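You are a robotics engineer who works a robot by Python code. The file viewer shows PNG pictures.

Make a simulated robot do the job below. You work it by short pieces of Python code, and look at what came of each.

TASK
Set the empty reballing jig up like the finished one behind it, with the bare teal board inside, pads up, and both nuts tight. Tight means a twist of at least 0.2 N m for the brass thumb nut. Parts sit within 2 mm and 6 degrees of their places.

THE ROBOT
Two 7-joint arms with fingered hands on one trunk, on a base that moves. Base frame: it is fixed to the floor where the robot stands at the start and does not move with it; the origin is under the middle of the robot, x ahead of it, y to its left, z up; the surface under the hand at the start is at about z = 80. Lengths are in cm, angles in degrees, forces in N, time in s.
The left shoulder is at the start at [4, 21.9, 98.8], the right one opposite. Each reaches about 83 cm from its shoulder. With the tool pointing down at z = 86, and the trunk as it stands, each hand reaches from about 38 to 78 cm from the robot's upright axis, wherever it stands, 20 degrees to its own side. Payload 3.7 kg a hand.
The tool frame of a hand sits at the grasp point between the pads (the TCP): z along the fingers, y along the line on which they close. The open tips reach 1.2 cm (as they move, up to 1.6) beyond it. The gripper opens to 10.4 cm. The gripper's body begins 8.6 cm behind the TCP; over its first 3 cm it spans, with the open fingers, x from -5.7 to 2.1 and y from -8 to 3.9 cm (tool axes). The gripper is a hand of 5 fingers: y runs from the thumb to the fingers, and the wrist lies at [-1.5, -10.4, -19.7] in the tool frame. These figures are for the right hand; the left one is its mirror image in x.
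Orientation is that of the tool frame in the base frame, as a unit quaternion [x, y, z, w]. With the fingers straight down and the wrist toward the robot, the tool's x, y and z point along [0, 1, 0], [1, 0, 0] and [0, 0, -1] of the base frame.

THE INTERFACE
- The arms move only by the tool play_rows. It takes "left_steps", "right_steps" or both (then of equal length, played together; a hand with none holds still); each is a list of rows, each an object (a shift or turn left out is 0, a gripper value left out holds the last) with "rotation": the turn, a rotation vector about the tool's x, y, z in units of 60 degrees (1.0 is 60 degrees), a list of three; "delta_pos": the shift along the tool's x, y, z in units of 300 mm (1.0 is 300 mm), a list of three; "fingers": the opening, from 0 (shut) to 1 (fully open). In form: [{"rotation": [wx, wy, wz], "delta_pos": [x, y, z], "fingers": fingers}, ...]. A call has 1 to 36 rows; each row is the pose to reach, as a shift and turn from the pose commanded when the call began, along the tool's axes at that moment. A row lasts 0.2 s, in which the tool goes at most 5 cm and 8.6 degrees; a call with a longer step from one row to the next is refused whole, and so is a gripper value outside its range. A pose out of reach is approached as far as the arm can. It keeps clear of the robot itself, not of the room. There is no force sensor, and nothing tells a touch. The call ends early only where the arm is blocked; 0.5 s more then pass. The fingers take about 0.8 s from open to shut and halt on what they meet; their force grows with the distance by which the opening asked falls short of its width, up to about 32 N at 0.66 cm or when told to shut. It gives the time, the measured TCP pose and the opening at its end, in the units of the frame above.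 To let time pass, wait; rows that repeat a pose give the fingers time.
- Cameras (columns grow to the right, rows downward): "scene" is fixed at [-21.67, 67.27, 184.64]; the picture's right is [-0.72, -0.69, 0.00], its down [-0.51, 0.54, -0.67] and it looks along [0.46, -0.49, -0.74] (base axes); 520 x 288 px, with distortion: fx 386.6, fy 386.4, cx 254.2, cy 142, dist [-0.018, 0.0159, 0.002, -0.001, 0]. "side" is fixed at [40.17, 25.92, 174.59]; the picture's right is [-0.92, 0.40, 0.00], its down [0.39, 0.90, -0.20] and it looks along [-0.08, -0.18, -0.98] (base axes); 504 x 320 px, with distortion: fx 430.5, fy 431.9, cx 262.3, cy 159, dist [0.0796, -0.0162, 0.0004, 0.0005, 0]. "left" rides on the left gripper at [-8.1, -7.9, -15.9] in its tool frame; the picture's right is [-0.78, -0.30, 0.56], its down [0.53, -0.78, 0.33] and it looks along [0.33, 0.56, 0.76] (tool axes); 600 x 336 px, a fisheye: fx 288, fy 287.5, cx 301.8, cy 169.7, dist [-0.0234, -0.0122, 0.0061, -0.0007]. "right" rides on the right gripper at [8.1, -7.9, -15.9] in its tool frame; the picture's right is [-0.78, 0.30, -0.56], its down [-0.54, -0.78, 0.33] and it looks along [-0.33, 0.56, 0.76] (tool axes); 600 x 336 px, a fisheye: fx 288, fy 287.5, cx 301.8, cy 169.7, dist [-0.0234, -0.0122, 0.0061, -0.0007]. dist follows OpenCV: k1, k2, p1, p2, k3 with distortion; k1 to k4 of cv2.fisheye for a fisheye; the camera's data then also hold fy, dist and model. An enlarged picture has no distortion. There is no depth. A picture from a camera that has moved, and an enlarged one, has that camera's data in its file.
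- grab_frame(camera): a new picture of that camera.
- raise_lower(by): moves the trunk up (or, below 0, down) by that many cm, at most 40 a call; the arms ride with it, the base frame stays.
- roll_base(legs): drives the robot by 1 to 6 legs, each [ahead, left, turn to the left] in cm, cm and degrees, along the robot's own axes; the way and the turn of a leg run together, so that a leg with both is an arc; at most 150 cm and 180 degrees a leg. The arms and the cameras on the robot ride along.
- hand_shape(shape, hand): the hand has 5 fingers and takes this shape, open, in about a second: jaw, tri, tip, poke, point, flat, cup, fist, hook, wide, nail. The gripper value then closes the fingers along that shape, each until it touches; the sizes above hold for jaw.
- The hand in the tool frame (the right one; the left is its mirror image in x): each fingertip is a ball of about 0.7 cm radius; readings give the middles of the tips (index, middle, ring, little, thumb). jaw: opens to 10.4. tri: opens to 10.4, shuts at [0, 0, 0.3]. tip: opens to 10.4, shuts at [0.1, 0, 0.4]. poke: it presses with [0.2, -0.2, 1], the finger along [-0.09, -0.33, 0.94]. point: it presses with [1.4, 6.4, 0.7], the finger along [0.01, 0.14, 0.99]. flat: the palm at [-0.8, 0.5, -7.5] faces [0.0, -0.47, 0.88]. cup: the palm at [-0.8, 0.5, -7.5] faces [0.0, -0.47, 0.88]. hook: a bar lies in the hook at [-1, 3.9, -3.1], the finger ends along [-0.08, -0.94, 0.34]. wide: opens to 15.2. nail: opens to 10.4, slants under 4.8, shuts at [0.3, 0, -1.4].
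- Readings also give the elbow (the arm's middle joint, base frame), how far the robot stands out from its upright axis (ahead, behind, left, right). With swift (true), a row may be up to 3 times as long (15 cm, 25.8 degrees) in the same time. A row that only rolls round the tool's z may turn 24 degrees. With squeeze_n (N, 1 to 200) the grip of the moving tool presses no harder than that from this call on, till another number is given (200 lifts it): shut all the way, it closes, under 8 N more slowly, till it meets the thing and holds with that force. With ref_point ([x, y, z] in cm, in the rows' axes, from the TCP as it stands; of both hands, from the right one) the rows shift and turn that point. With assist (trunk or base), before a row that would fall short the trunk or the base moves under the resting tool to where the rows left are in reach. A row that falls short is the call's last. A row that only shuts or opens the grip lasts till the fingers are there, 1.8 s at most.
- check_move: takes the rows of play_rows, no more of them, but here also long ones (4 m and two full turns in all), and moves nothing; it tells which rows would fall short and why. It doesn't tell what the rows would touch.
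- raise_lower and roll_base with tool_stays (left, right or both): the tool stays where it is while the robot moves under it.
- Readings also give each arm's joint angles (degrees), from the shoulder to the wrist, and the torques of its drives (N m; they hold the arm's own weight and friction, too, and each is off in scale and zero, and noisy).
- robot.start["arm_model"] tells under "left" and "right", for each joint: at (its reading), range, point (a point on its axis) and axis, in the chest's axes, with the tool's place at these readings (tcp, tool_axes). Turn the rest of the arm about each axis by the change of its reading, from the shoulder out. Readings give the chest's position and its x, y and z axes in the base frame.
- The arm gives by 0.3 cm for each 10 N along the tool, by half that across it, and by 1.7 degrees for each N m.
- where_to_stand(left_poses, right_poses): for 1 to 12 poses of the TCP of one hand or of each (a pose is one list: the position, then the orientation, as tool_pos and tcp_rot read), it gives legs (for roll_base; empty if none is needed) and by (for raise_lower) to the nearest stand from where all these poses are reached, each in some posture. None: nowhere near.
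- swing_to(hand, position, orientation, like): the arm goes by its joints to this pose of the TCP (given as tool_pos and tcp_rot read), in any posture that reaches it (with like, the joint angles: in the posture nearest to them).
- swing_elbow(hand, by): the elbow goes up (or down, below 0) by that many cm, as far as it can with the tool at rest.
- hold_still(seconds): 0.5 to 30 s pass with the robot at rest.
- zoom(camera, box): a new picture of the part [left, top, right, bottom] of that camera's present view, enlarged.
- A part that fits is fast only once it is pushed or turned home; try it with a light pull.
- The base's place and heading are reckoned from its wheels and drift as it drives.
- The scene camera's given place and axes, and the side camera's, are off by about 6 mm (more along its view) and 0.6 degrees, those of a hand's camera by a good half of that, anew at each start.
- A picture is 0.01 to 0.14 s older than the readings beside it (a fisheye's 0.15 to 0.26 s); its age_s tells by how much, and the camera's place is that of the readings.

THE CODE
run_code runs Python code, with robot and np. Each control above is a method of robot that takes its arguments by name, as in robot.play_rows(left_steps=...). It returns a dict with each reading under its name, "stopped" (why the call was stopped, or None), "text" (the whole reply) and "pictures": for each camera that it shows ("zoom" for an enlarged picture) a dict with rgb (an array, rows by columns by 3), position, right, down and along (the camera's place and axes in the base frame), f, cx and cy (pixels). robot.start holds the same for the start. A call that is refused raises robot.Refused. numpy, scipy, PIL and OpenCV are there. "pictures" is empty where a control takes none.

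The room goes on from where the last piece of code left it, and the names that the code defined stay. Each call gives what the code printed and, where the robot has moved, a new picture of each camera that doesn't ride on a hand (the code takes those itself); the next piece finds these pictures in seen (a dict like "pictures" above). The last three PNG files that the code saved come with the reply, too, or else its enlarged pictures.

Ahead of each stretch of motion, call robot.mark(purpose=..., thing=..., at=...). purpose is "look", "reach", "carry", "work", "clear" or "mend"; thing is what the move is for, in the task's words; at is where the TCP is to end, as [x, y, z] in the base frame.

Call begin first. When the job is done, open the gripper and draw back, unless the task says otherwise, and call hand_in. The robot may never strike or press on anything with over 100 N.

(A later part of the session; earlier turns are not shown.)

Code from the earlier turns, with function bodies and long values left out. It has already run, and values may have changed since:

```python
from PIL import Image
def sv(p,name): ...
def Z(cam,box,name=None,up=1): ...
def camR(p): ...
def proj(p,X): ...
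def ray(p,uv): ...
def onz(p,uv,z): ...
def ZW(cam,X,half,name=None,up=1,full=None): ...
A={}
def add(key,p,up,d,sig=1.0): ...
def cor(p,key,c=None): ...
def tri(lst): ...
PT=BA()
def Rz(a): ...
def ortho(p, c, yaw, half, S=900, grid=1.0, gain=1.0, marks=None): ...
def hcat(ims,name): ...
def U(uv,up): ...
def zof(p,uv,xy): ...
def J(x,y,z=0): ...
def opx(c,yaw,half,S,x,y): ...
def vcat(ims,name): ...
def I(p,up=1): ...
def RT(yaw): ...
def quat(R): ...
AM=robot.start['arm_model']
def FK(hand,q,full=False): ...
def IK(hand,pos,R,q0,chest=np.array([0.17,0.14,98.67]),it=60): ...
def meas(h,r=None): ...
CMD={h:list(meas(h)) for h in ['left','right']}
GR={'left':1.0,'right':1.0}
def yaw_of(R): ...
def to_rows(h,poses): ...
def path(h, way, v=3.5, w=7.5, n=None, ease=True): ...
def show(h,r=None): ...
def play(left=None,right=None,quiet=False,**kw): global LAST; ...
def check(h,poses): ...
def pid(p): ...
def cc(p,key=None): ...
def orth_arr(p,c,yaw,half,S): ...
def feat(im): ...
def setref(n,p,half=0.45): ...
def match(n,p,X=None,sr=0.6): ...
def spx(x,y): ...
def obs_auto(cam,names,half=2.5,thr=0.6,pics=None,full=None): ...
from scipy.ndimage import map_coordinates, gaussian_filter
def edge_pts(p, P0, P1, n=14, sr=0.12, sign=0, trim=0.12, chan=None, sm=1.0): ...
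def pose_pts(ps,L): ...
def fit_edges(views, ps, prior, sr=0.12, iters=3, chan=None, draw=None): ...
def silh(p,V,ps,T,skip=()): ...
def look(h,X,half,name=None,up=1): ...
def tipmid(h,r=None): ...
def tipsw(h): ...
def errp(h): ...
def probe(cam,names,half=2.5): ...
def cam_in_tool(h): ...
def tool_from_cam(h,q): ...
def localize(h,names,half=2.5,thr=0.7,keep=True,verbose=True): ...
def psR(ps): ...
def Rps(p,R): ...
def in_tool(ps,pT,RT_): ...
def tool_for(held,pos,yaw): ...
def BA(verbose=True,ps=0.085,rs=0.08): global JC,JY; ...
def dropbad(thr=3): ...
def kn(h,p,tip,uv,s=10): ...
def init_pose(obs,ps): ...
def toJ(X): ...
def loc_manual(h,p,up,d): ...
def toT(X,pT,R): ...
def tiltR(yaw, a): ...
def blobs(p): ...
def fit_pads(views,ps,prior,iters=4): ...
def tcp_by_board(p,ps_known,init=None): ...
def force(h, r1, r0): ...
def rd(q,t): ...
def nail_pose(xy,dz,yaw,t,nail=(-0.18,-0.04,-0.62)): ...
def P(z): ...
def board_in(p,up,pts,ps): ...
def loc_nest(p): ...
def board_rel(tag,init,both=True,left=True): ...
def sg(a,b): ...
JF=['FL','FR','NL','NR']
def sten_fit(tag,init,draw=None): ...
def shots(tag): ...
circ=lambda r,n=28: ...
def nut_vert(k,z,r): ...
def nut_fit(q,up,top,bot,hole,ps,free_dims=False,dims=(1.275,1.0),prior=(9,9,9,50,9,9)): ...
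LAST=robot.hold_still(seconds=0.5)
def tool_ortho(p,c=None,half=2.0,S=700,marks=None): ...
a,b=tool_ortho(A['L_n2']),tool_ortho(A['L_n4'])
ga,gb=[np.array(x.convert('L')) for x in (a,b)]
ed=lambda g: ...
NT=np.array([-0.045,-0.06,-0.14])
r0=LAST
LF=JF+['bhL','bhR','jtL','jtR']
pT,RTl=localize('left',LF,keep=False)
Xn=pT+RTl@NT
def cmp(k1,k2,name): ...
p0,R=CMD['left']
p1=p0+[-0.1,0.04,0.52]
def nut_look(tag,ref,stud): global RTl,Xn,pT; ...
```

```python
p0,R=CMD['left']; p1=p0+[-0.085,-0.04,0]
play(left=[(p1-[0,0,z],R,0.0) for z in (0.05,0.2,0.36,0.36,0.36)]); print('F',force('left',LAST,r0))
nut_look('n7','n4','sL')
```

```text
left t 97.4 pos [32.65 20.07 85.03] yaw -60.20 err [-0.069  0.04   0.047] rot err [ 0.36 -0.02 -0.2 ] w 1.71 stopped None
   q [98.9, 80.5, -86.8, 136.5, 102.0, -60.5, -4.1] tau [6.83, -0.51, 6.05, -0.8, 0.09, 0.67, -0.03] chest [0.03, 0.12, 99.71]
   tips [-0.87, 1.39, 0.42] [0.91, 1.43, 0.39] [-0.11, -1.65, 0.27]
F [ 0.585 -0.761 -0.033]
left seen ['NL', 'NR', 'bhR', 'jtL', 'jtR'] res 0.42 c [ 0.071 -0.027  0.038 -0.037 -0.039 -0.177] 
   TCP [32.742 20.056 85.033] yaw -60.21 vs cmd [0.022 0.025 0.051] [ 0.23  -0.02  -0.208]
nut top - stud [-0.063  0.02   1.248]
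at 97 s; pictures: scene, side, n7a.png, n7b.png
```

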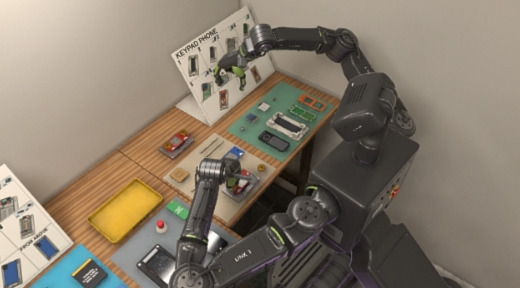

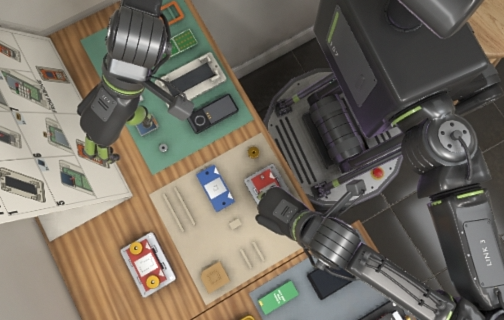

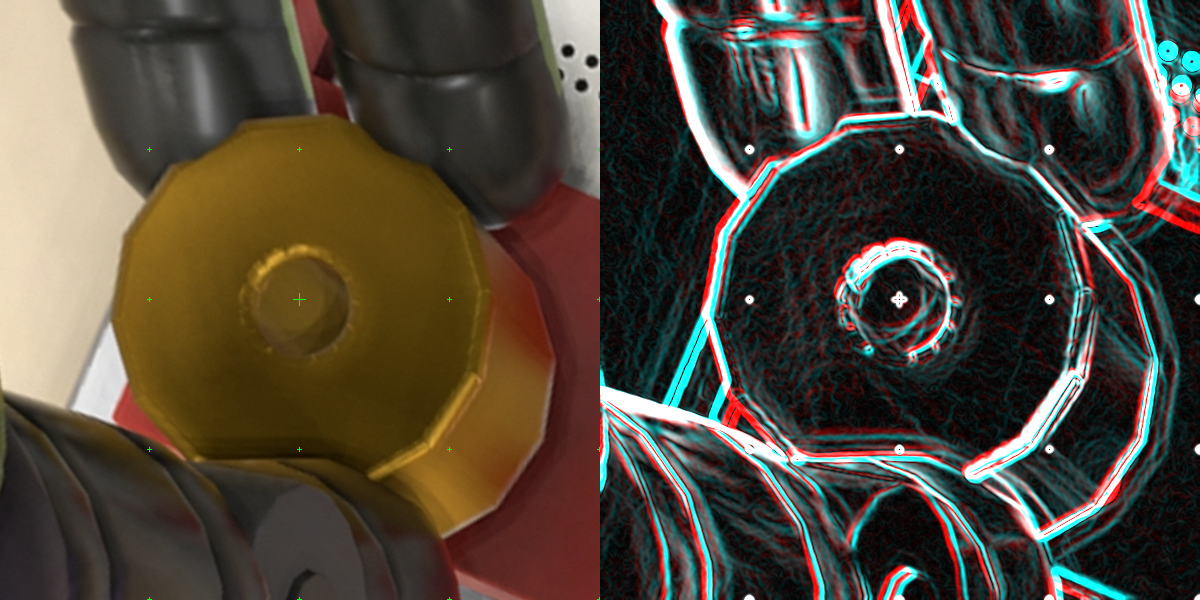

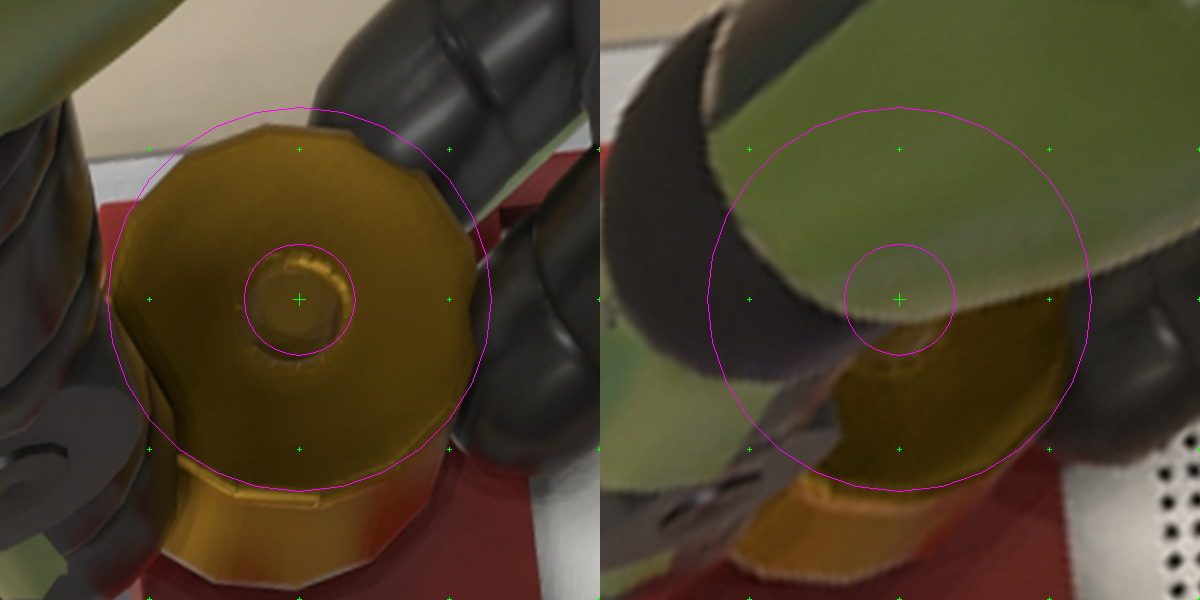

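```python
import inspect
print(LAST['text'])
from PIL import Image
p=robot.grab_frame(camera='left')['pictures']['left']; Image.fromarray(p['rgb']).resize((1200,672),Image.LANCZOS).save('m0_left.png')
p=robot.grab_frame(camera='scene')['pictures']['scene']; Image.fromarray(p['rgb']).resize((1040,576),Image.LANCZOS).save('m0_scene.png')
a=look('left',PT['sL']+[0,0,0.5],3.5,'m0_z.png')
```

```text
time: 97.4
left_tool_pos: [32.65, 20.07, 85.03]
left_tcp_rot: [0.966, 0.257, 0.001, -0.003]
left_width: 1.71
left_shape: tri
left_fingertips: [[-0.87, 1.39, 0.42], [0.91, 1.43, 0.39], [2.49, -0.53, -6.52], [3.69, -0.55, -7.06], [-0.11, -1.65, 0.27]]
left_joint angles: [98.9, 80.5, -86.8, 136.5, 102.0, -60.5, -4.1]
left_joint torques: [6.83, -0.51, 6.05, -0.8, 0.09, 0.67, -0.03]
left_elbow: [10.92, 53.09, 100.56]
right_tool_pos: [53.1, -0.01, 101.94]
right_tcp_rot: [0.572, 0.82, 0.0, 0.001]
right_width: 6.09
right_shape: tri
right_fingertips: [[0.87, 3.79, 0.41], [-0.79, 3.73, 0.47], [-2.53, -0.75, -5.5], [-3.59, -0.78, -6.21], [0.0, -3.94, 0.24]]
right_joint angles: [113.8, 19.0, -82.1, 82.8, -95.8, 81.9, -133.9]
right_joint torques: [14.36, -0.22, 6.9, -2.77, -0.75, -0.68, -0.07]
right_elbow: [31.84, -30.49, 112.17]
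left joints allow a turn about the tool's z of: [190.0, -20.0]
trunk travel left (down, up): [-23.1, 24.0]
robot x, y, heading: [0.05, -0.07, 0.0]
stands out: [60.3, 42.5, 59.6, 37.0]
chest position: [0.03, 0.12, 99.71]
chest axes: [[1.0, 0.0, -0.0012], [0.0, 1.0, -0.0013], [0.0012, 0.0013, 1.0]]
at 97 s; pictures: m0_left.png, m0_scene.png, m0_z.png
```

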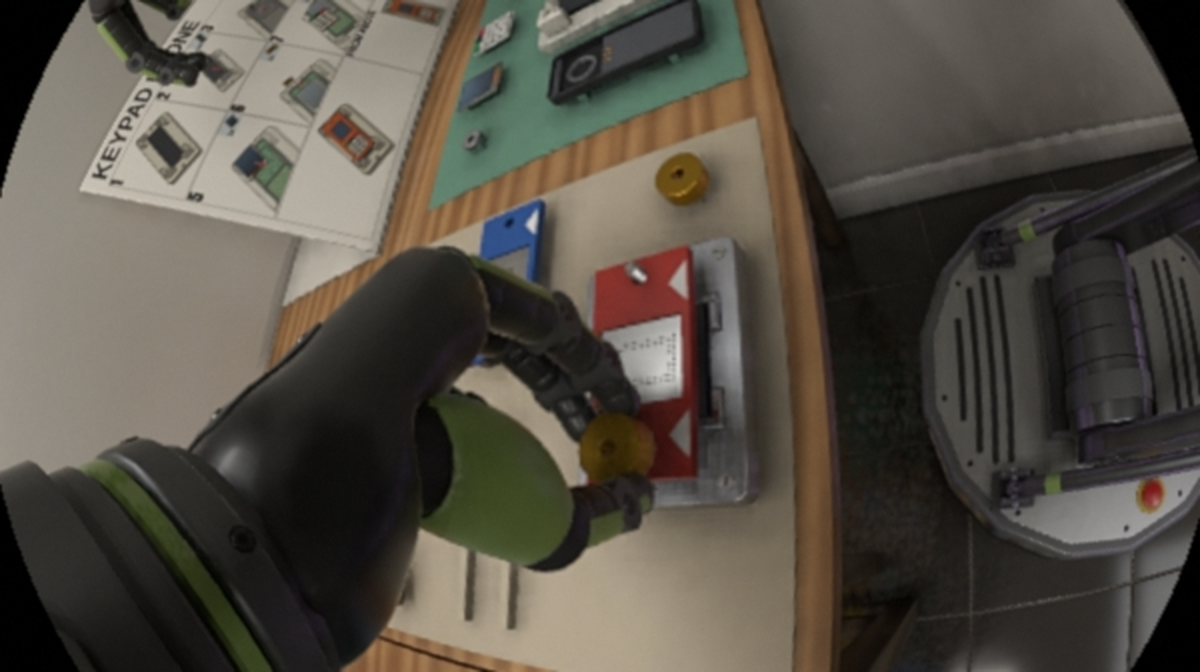

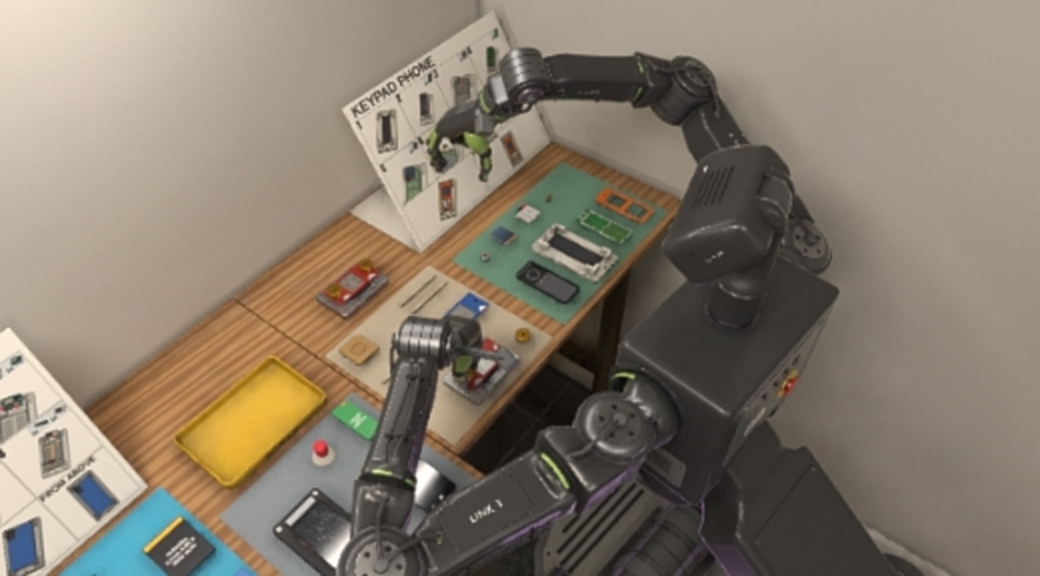

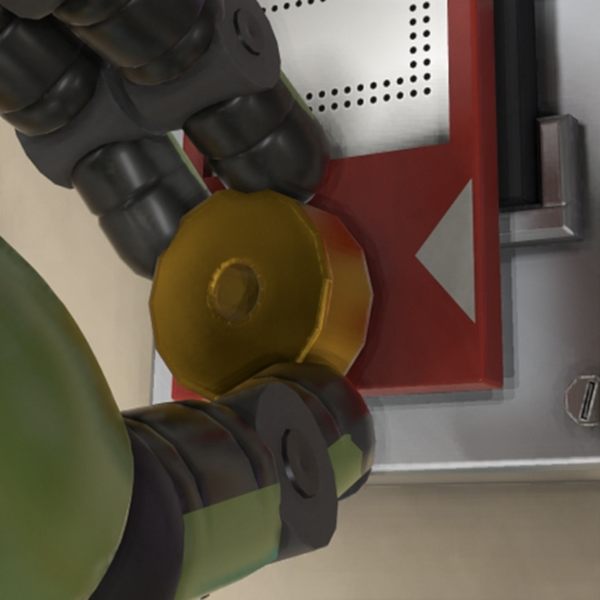

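```python
robot.mark(purpose="carry",thing="brass thumb nut onto the left stud",at=[32.72,20.03,84.8])
rfree=LAST
p=CMD['left'][0].copy()
r=play(left=[(p+[0,0,-0.09],RT(-60),0),(p+[0,0,-0.18],RT(-60),0),(p+[0,0,-0.18],RT(-60),0)],squeeze_n=12)
print('F',force('left',r,r0),force('left',r,rfree))
nut_look('n8','n4','sL')
```

```text
left t 98.1 pos [32.79 20.14 85.  ] yaw -60.20 err [0.071 0.11  0.197] rot err [ 0.36 -0.02 -0.2 ] w 1.71 stopped None
   q [98.8, 80.5, -86.9, 136.5, 101.8, -60.4, -4.1] tau [6.58, -0.75, 5.83, -0.83, 0.07, 0.62, -0.02] chest [0.04, 0.11, 99.71]
   tips [-0.87, 1.39, 0.42] [0.91, 1.43, 0.39] [-0.11, -1.65, 0.27]
F [ 0.474 -0.565  0.854] [-0.113  0.197  0.892]
left seen ['NL', 'NR', 'bhR', 'jtL', 'jtR'] res 0.29 c [-0.036  0.017  0.013  0.001 -0.028 -0.052] 
   TCP [32.773 20.052 84.907] yaw -60.20 vs cmd [0.054 0.022 0.104] [ 0.237 -0.072 -0.198]
nut top - stud [-0.031  0.017  1.122]
at 98 s; pictures: scene, side, n8a.png, n8b.png
```

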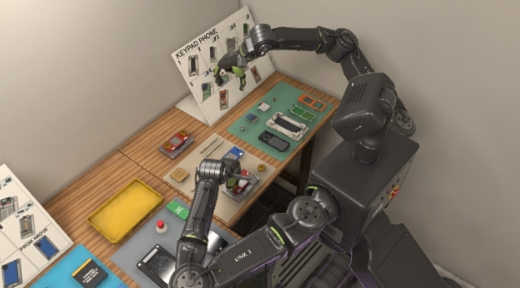

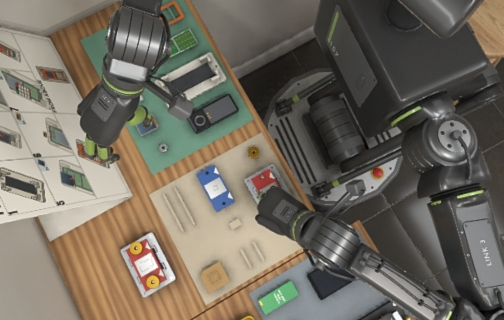

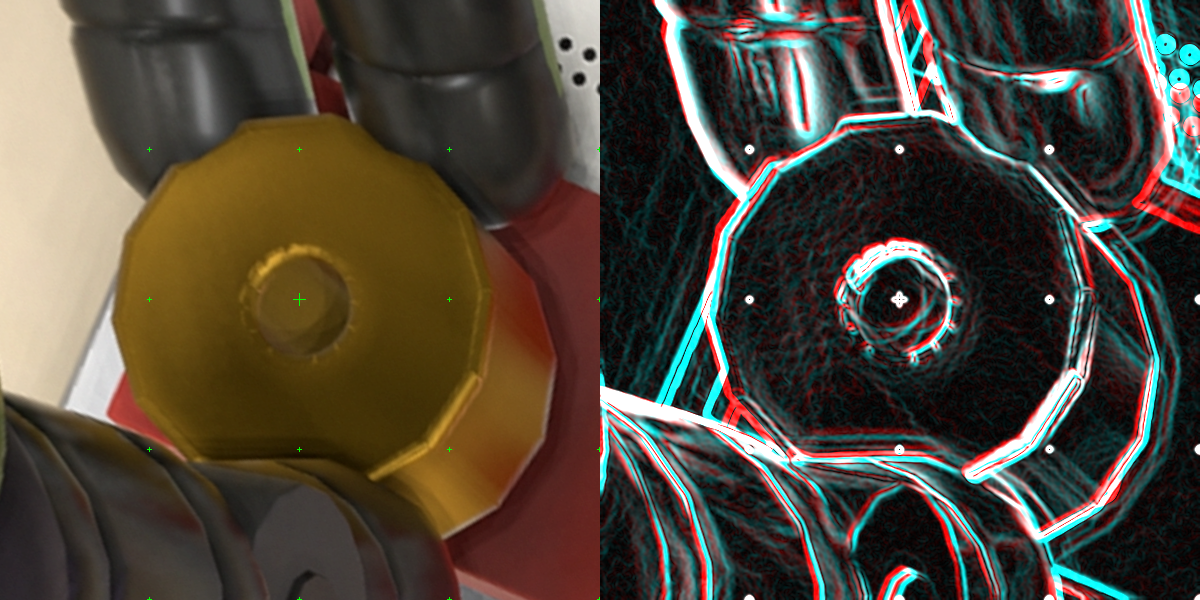

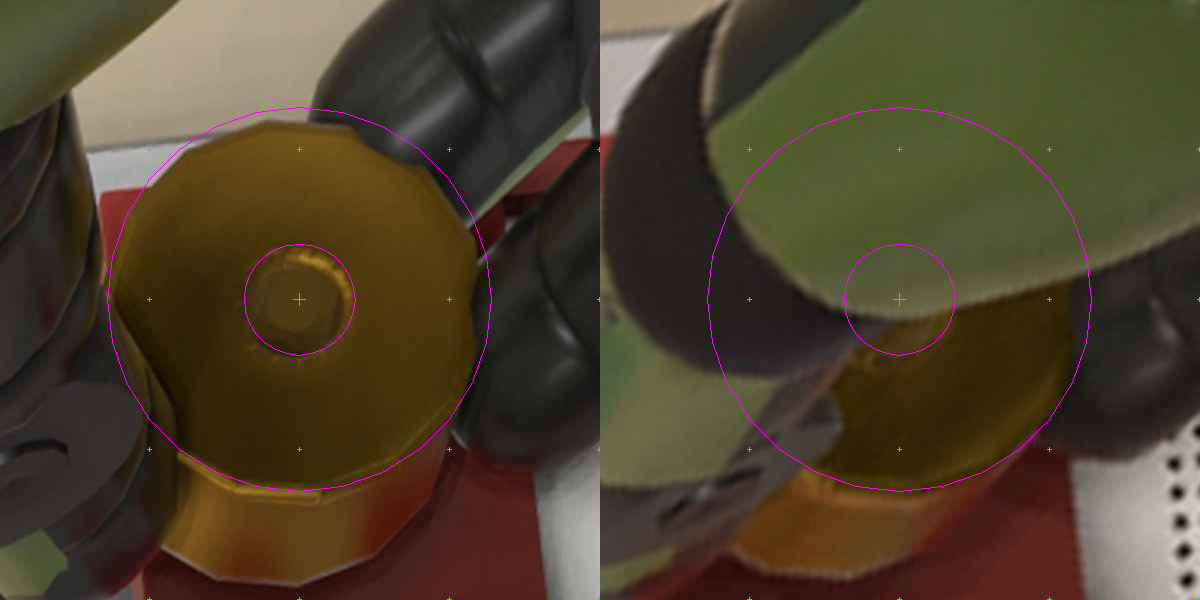

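```python
robot.mark(purpose="carry",thing="brass thumb nut onto the left stud",at=[32.72,20.03,84.6])
p=CMD['left'][0].copy()
r=play(left=[(p+[0,0,-0.1],RT(-60),0),(p+[0,0,-0.2],RT(-60),0),(p+[0,0,-0.2],RT(-60),0)],squeeze_n=12)
print('F',force('left',r,r0),force('left',r,rfree))
nut_look('n9','n4','sL')
```

```text
left t 98.8 pos [32.68 20.11 84.75] yaw -60.20 err [-0.039  0.08   0.147] rot err [ 0.25 -0.05 -0.2 ] w 1.72 stopped None
   q [98.5, 80.5, -87.0, 136.5, 101.5, -60.1, -4.1] tau [6.04, -1.24, 5.34, -1.16, 0.1, 0.44, -0.05] chest [0.02, 0.1, 99.71]
   tips [-0.95, 1.71, 0.45] [0.86, 1.63, 0.35] [-0.11, -1.65, 0.27]
F [ 0.585 -0.496  2.544] [-0.006  0.269  2.589]
left seen ['NL', 'NR', 'bhR', 'jtL', 'jtR'] res 0.50 c [-0.031  0.083  0.223  0.013 -0.058 -0.133] 
   TCP [32.777 20.021 84.753] yaw -60.19 vs cmd [ 0.057 -0.01   0.15 ] [ 0.205 -0.116 -0.189]
nut top - stud [-0.028 -0.015  0.967]
at 99 s; pictures: scene, side, n9a.png, n9b.png
```

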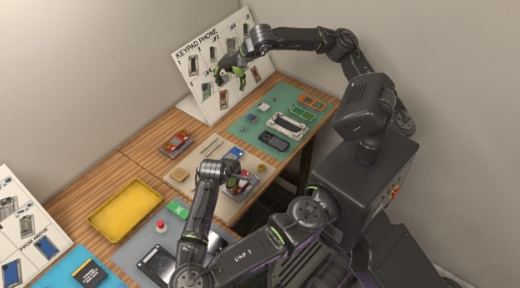

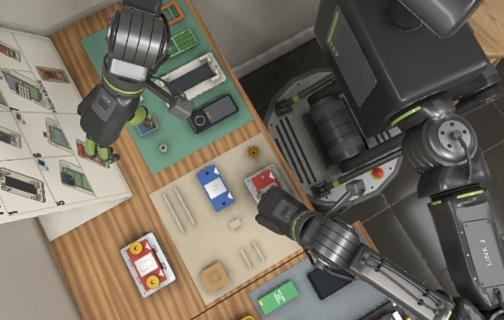

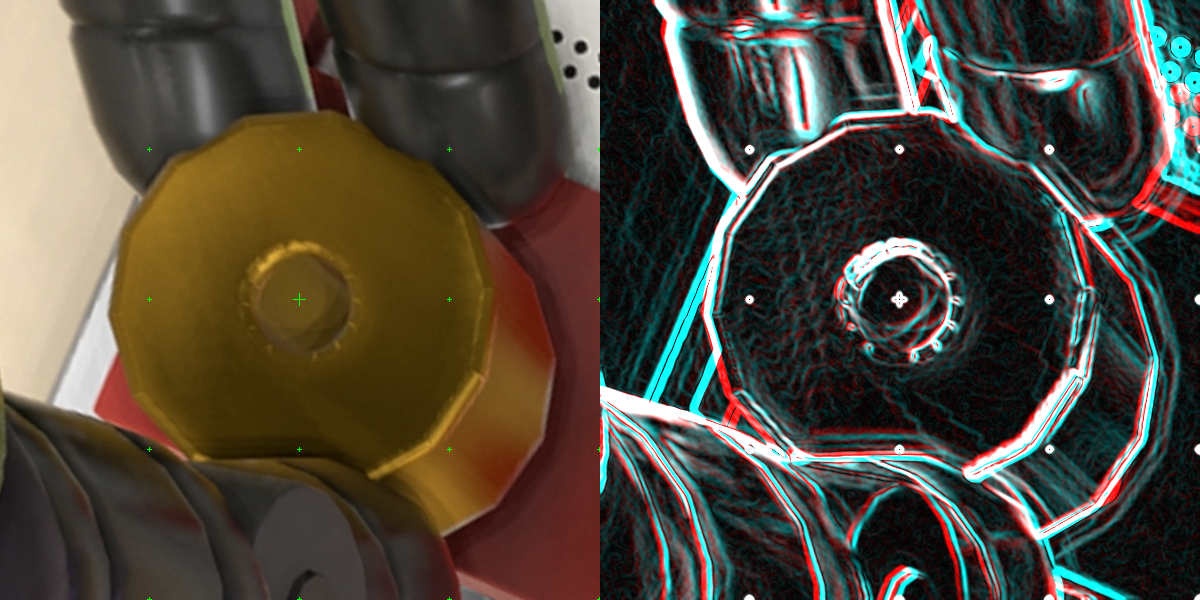

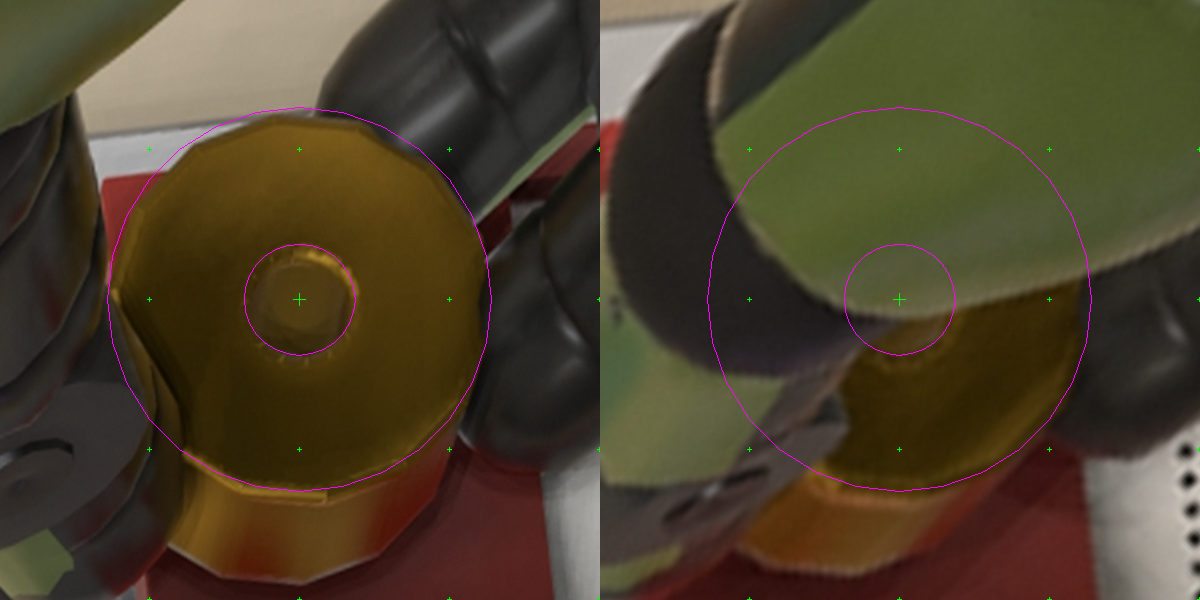

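```python
def rows_roll(h,poses,yaws,y0):
    p0,R0=CMD[h]; rows=[]
    for (p,R,g),y in zip(poses,yaws):
        rows.append(dict(rotation=[0.0,0.0,float(-(y-y0)/60)],delta_pos=(R0.T@(np.array(p)-p0)/30).tolist(),fingers=float(np.clip(g,0,1))))
    return rows
YAW=-60.0
def twist_poses(ax,seq):
    # seq: (yaw,z,grip); ax: stud axis in commanded coordinates
    return [(np.r_[np.array(ax[:2])-(RT(y)@np.r_[NT[:2],0])[:2],z],RT(y),g) for y,z,g in seq]
def twist(ax,seq,chk=False,quiet=False,**kw):
    global LAST,YAW
    ps=twist_poses(ax,seq); rows=rows_roll('left',ps,[s[0] for s in seq],YAW)
    if chk: print(robot.check_move(left_steps=rows)['text']); return
    r=robot.play_rows(left_steps=rows,**kw); LAST=r
    CMD['left']=[ps[-1][0],ps[-1][1]]; GR['left']=ps[-1][2]; YAW=seq[-1][0]
    if not quiet or r['stopped']: show('left',r)
    if r['stopped']: print(r['text'])
    return r
def ramp(n):
    v=np.ones(n)
    if n>=3: v[0]=v[-1]=0.45
    if n>=6: v[1]=v[-2]=0.85
    return np.cumsum(v)/v.sum()
AXL=np.array([32.68,20.06])
s=ramp(18); seq=[(-60-180*u,84.60-0.1*min(1,2*u),0) for u in s]
twist(AXL,seq,chk=True)
q=np.array(LAST['left_joint angles'])
for y in range(-60,-251,-30):
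    q,e=IK('left',np.r_[AXL,84.5],RT(y),q,chest=np.array(LAST['chest position'])); T,Rt,P,Ax=FK('left',q,True); print(y,np.round(q),round(e,4),np.round(P[3]+LAST['chest position']),np.round(P[5]+LAST['chest position']))
print(AM['left']['range'])
```

```text
every row is in reach
left fingertips at the last pose, as now bent (base frame): [[32.5, 22.0, 84.1], [31.0, 21.1, 84.1], [30.6, 18.5, 91.0], [29.6, 17.9, 91.6], [33.5, 18.8, 84.2]]
-60 [ 94.  81. -84. 136. 101. -60.  -5.] 0.0 [ 11.  53. 101.] [ 29.  30. 104.]
-90 [ 88.  74. -79. 125. 119. -69. -42.] 0.0 [ 14.  52. 100.] [ 34.  31. 104.]
-120 [ 86.  64. -76. 115. 127. -86. -67.] 0.0 [19. 50. 99.] [ 39.  28. 104.]
-150 [ 93.  55. -86. 109. 131. -98. -91.] 0.0 [ 24.  46. 101.] [ 42.  24. 104.]
-180 [ 106.   45. -103.  107.  133. -104. -117.] 0.0 [ 27.  43. 106.] [ 43.  19. 104.]
-210 [ 114.   37. -112.  110.  129. -107. -141.] 0.0 [ 28.  39. 110.] [ 41.  14. 104.]
-240 [ 118.   33. -113.  118.  119. -109. -162.] 0.0 [ 29.  37. 112.] [ 37.  10. 104.]
[[-66.0, 170.0], [-23.0, 147.0], [-147.0, 147.0], [2.0, 144.0], [-164.0, 164.0], [-115.0, 115.0], [-172.0, 172.0]]
at 99 s; pictures: scene, side
```

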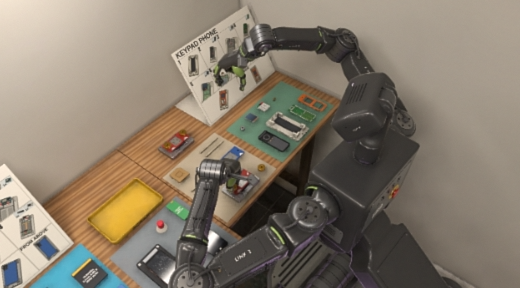

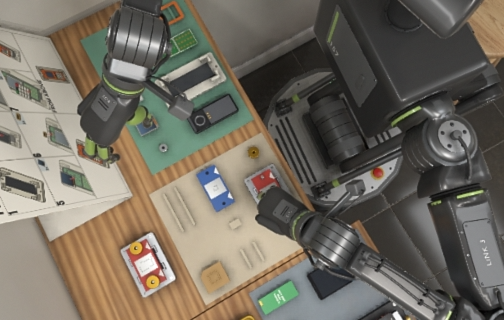

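```python
robot.mark(purpose="work",thing="screw the brass thumb nut onto the left stud",at=[32.7,20.05,84.5])
s=ramp(11); seq=[(-60-90*u,84.60-0.1*min(1,1.5*u),0) for u in s]; seq.append(seq[-1])
r=twist(AXL,seq,squeeze_n=12)
print(r['text'])
nut_look('n10','n4','sL')
p=robot.grab_frame(camera='left')['pictures']['left']; Image.fromarray(p['rgb']).resize((1200,672),Image.LANCZOS).save('m1_left.png')
```

```text
left t 101.4 pos [32.63 19.95 84.68] yaw -149.84 err [-0.021 -0.041  0.18 ] rot err [0.   0.   0.16] w 1.64 stopped None
   q [97.1, 54.6, -89.1, 109.2, 133.1, -96.9, -90.9] tau [9.01, -1.19, 4.31, 0.98, 1.0, -0.4, 0.13] chest [0.22, 0.27, 99.25]
   tips [-0.83, 1.41, 0.43] [0.89, 1.49, 0.41] [-0.07, -1.79, 0.24]
time: 101.4
left_tool_pos: [32.63, 19.95, 84.68]
left_tcp_rot: [0.867, -0.499, 0.0, 0.0]
left_width: 1.64
left_shape: tri
left_fingertips: [[-0.83, 1.41, 0.43], [0.89, 1.49, 0.41], [2.49, -0.53, -6.52], [3.69, -0.55, -7.06], [-0.07, -1.79, 0.24]]
left_joint angles: [97.1, 54.6, -89.1, 109.2, 133.1, -96.9, -90.9]
left_joint torques: [9.01, -1.19, 4.31, 0.98, 1.0, -0.4, 0.13]
left_elbow: [24.09, 46.43, 101.82]
right_tool_pos: [53.08, -0.03, 102.01]
right_tcp_rot: [0.572, 0.82, 0.0, 0.001]
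right_width: 6.09
right_shape: tri
right_fingertips: [[0.87, 3.79, 0.41], [-0.79, 3.73, 0.47], [-2.53, -0.75, -5.5], [-3.59, -0.78, -6.21], [0.0, -3.94, 0.24]]
right_joint angles: [114.6, 18.8, -82.5, 82.4, -95.1, 81.8, -134.0]
right_joint torques: [14.58, 0.45, 7.05, -2.5, -0.72, -0.73, -0.08]
right_elbow: [31.65, -30.26, 112.61]
left joints allow a turn about the tool's z of: [110.0, -110.0]
trunk travel left (down, up): [-23.1, 24.0]
robot x, y, heading: [0.05, -0.07, 0.0]
stands out: [60.3, 42.6, 53.3, 37.0]
chest position: [0.22, 0.27, 99.25]
chest axes: [[1.0, 0.0001, -0.0021], [-0.0001, 1.0, -0.0009], [0.0021, 0.0009, 1.0]]
left seen ['FL', 'NL', 'bhR'] res 0.23 c [-0.101  0.019  0.008  0.059  0.055  0.033] 
   TCP [32.617 19.983 84.666] yaw -149.70 vs cmd [-0.033 -0.008  0.166] [-0.065 -0.007  0.301]
nut top - stud [-0.089 -0.012  0.881]
at 101 s; pictures: scene, side, n10a.png, n10b.png, m1_left.png
```

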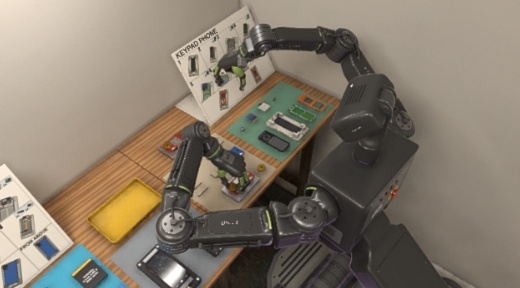

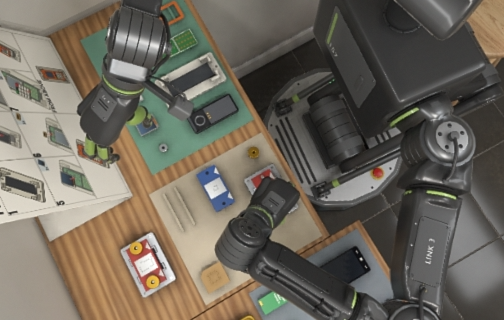

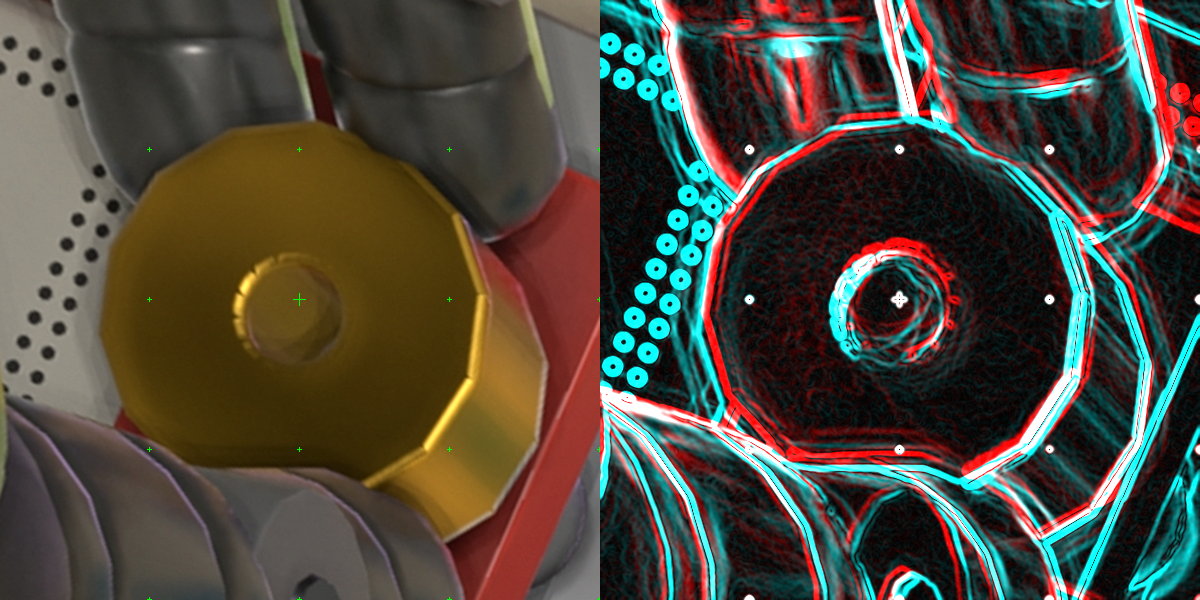

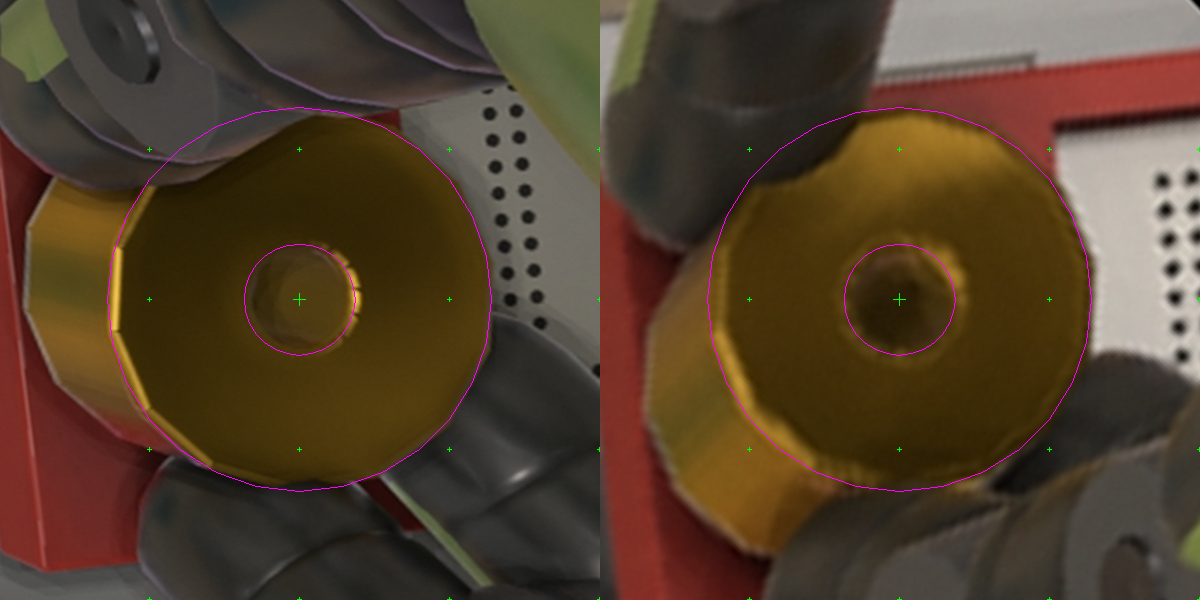

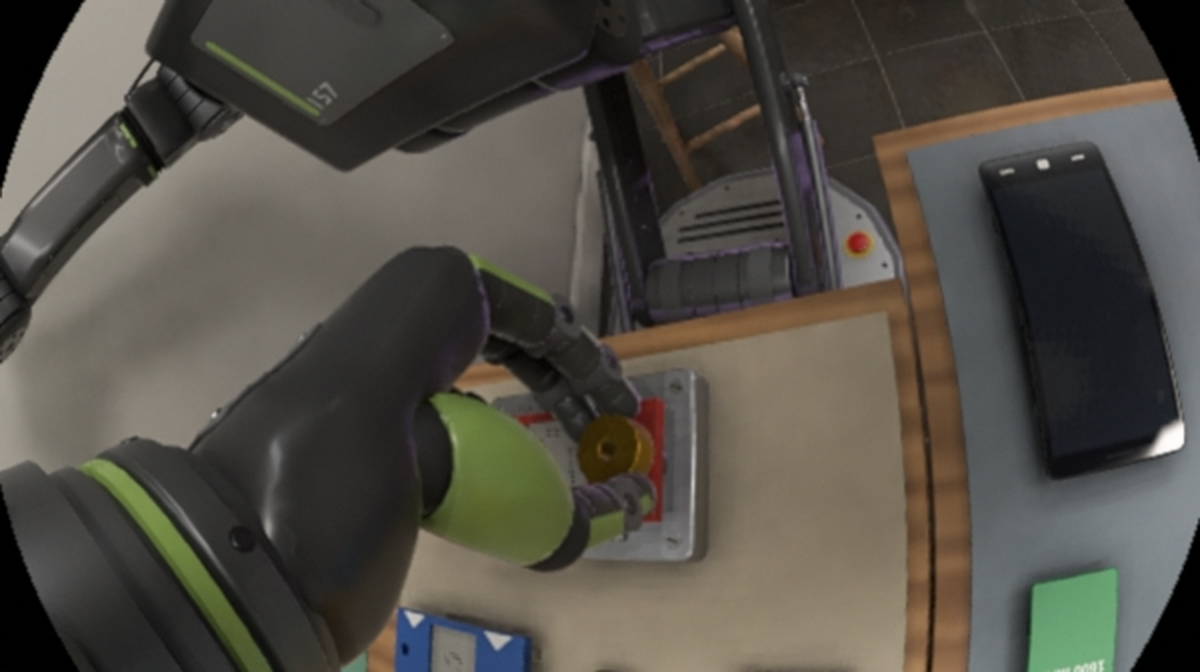

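```python
robot.mark(purpose="work",thing="screw the brass thumb nut down on the left stud",at=[32.7,20.05,84.45])
AXL=np.array([32.72,20.06])
s=ramp(9); seq=[(-150-95*u,84.50-0.05*u,0) for u in s]; seq.append(seq[-1])
r=twist(AXL,seq,squeeze_n=12)
print([l for l in r['text'].split('\n') if 'allow' in l or 'elbow' in l])
nut_look('n11','n4','sL')
p=robot.grab_frame(camera='left')['pictures']['left']; Image.fromarray(p['rgb']).resize((1200,672),Image.LANCZOS).save('m2_left.png')
```

```text
left t 103.8 pos [32.62 19.97 84.64] yaw 114.82 err [-0.034 -0.125  0.19 ] rot err [ 0.15  0.39 -0.18] w 1.73 stopped None
   q [119.2, 32.2, -112.8, 119.6, 118.2, -109.3, -165.3] tau [10.18, -1.12, 4.07, -0.76, 0.64, -1.05, -0.04] chest [0.16, 0.1, 99.33]
   tips [-1.02, 1.5, 0.31] [0.89, 1.44, 0.5] [-0.07, -1.7, 0.28]
['left_elbow: [28.56, 37.12, 112.21]', 'right_elbow: [31.68, -30.22, 112.25]', "left joints allow a turn about the tool's z of: [10.0, -200.0]"]
left seen ['FL', 'bhL', 'jtR'] res 0.58 c [ 0.059 -0.047  0.05  -0.064 -0.018  0.029] 
   TCP [32.646 20.121 84.615] yaw 114.98 vs cmd [-0.008  0.026  0.165] [ 0.202  0.304 -0.017]
nut top - stud [-0.022  0.021  0.829]
at 104 s; pictures: scene, side, n11a.png, n11b.png, m2_left.png
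```

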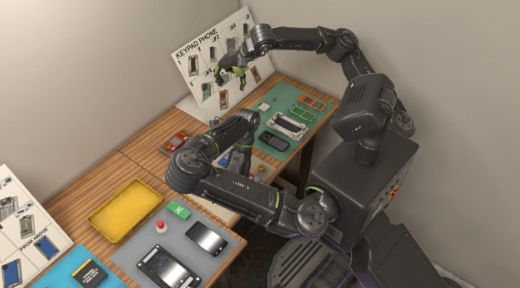

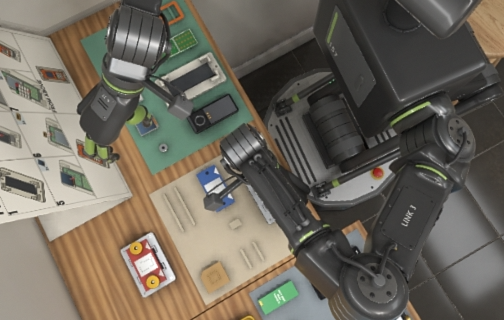

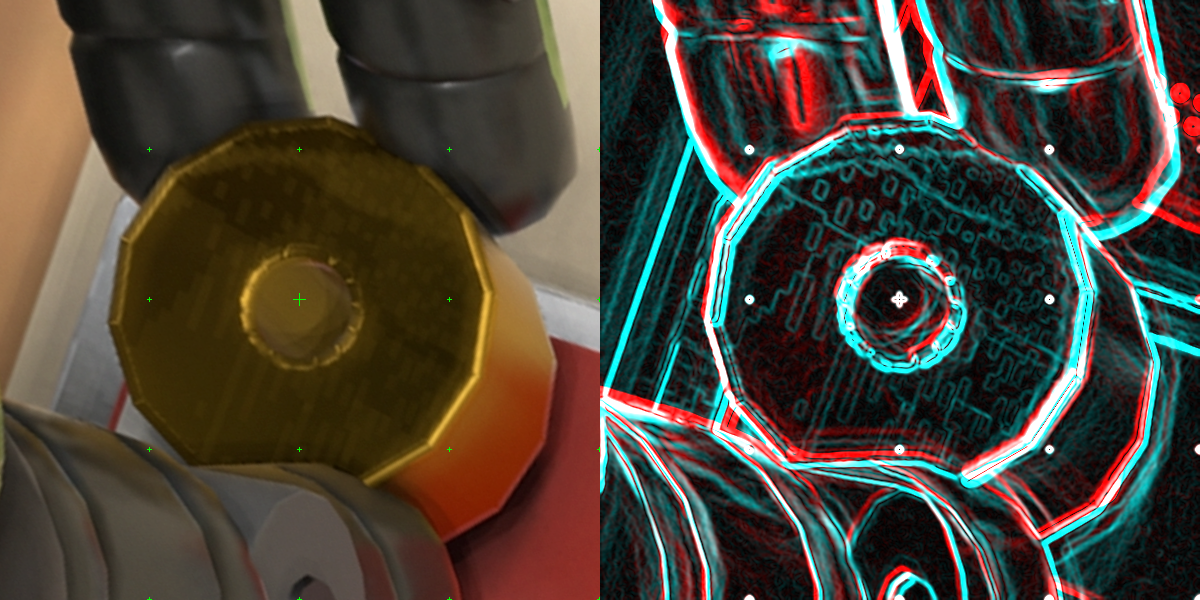

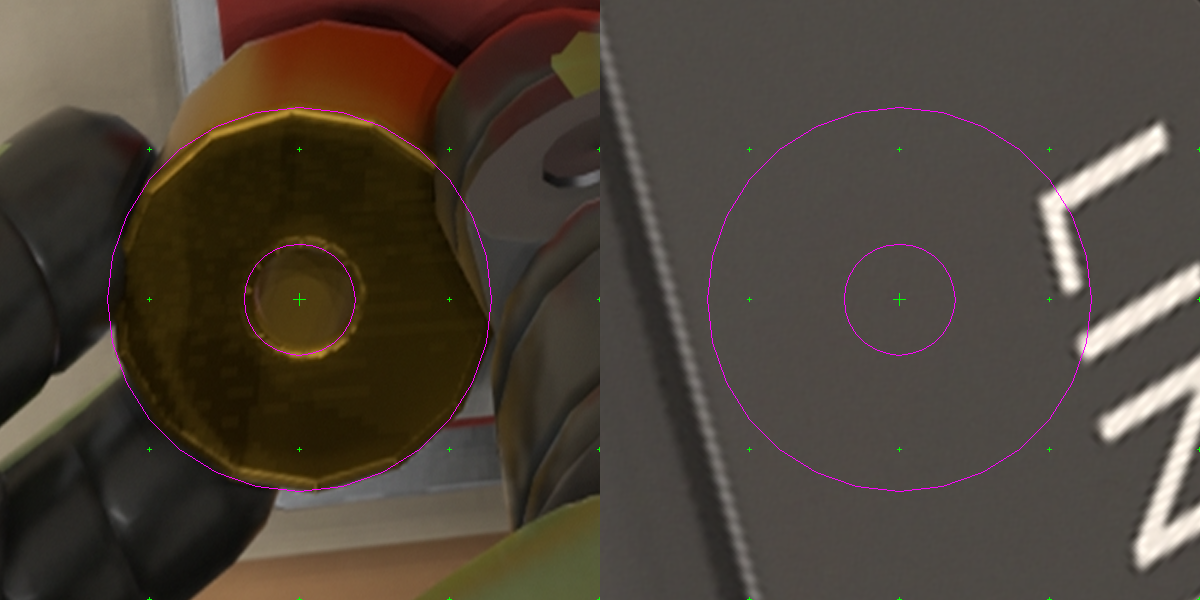

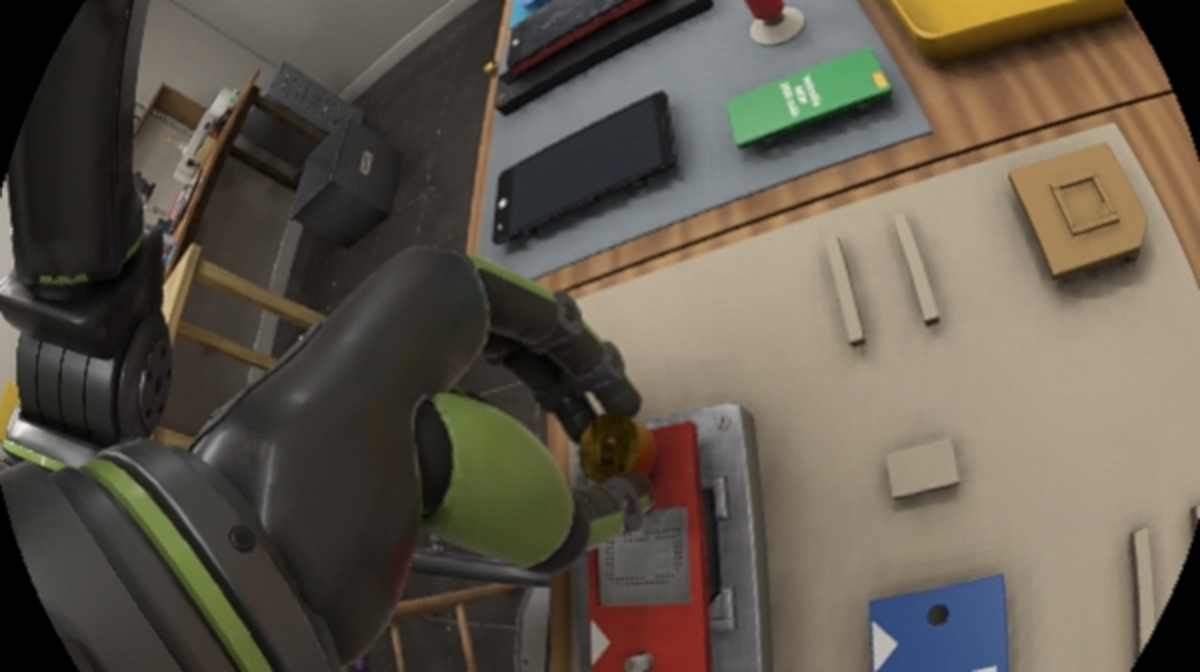

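```python
robot.mark(purpose="work",thing="wind the hand back for the next turn of the left nut",at=[32.75,20.05,84.5])
s=ramp(12); seq=[(-245,84.47,0.38)]+[(-245+190*u,84.47+0.03*u,0.38) for u in s]; seq.append(seq[-1])
r=twist(AXL,seq,squeeze_n=12); ropen=r
print([l for l in r['text'].split('\n') if 'allow' in l or 'elbow' in l])
nut_look('n12','n4','sL')
p=robot.grab_frame(camera='left')['pictures']['left']; Image.fromarray(p['rgb']).resize((1200,672),Image.LANCZOS).save('m3_left.png')
```

```text
left t 107.8 pos [32.74 20.15 84.56] yaw -54.98 err [-0.051  0.113  0.06 ] rot err [0.33 0.1  0.02] w 3.93 stopped None
   q [132.5, 79.3, -123.0, 138.4, 99.9, -53.9, 2.4] tau [6.04, -5.72, 6.13, -0.89, 0.03, 0.9, -0.07] chest [0.11, 0.17, 99.48]
   tips [-0.95, 2.71, 0.33] [0.74, 2.71, 0.39] [-0.03, -2.82, 0.29]
['left_elbow: [10.3, 52.82, 103.85]', 'right_elbow: [31.68, -30.22, 112.25]', "left joints allow a turn about the tool's z of: [200.0, -10.0]"]
left seen ['FL', 'NL', 'NR', 'bhR', 'jtL', 'jtR'] res 1.11 c [ 0.165 -0.031  0.057  0.03   0.004 -0.003] 
   TCP [32.791 20.038 84.549] yaw -54.86 vs cmd [-0.001  0.001  0.049] [0.189 0.003 0.141]
nut top - stud [-0.016 -0.004  0.764]
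at 108 s; pictures: scene, side, n12a.png, n12b.png, m3_left.png
```

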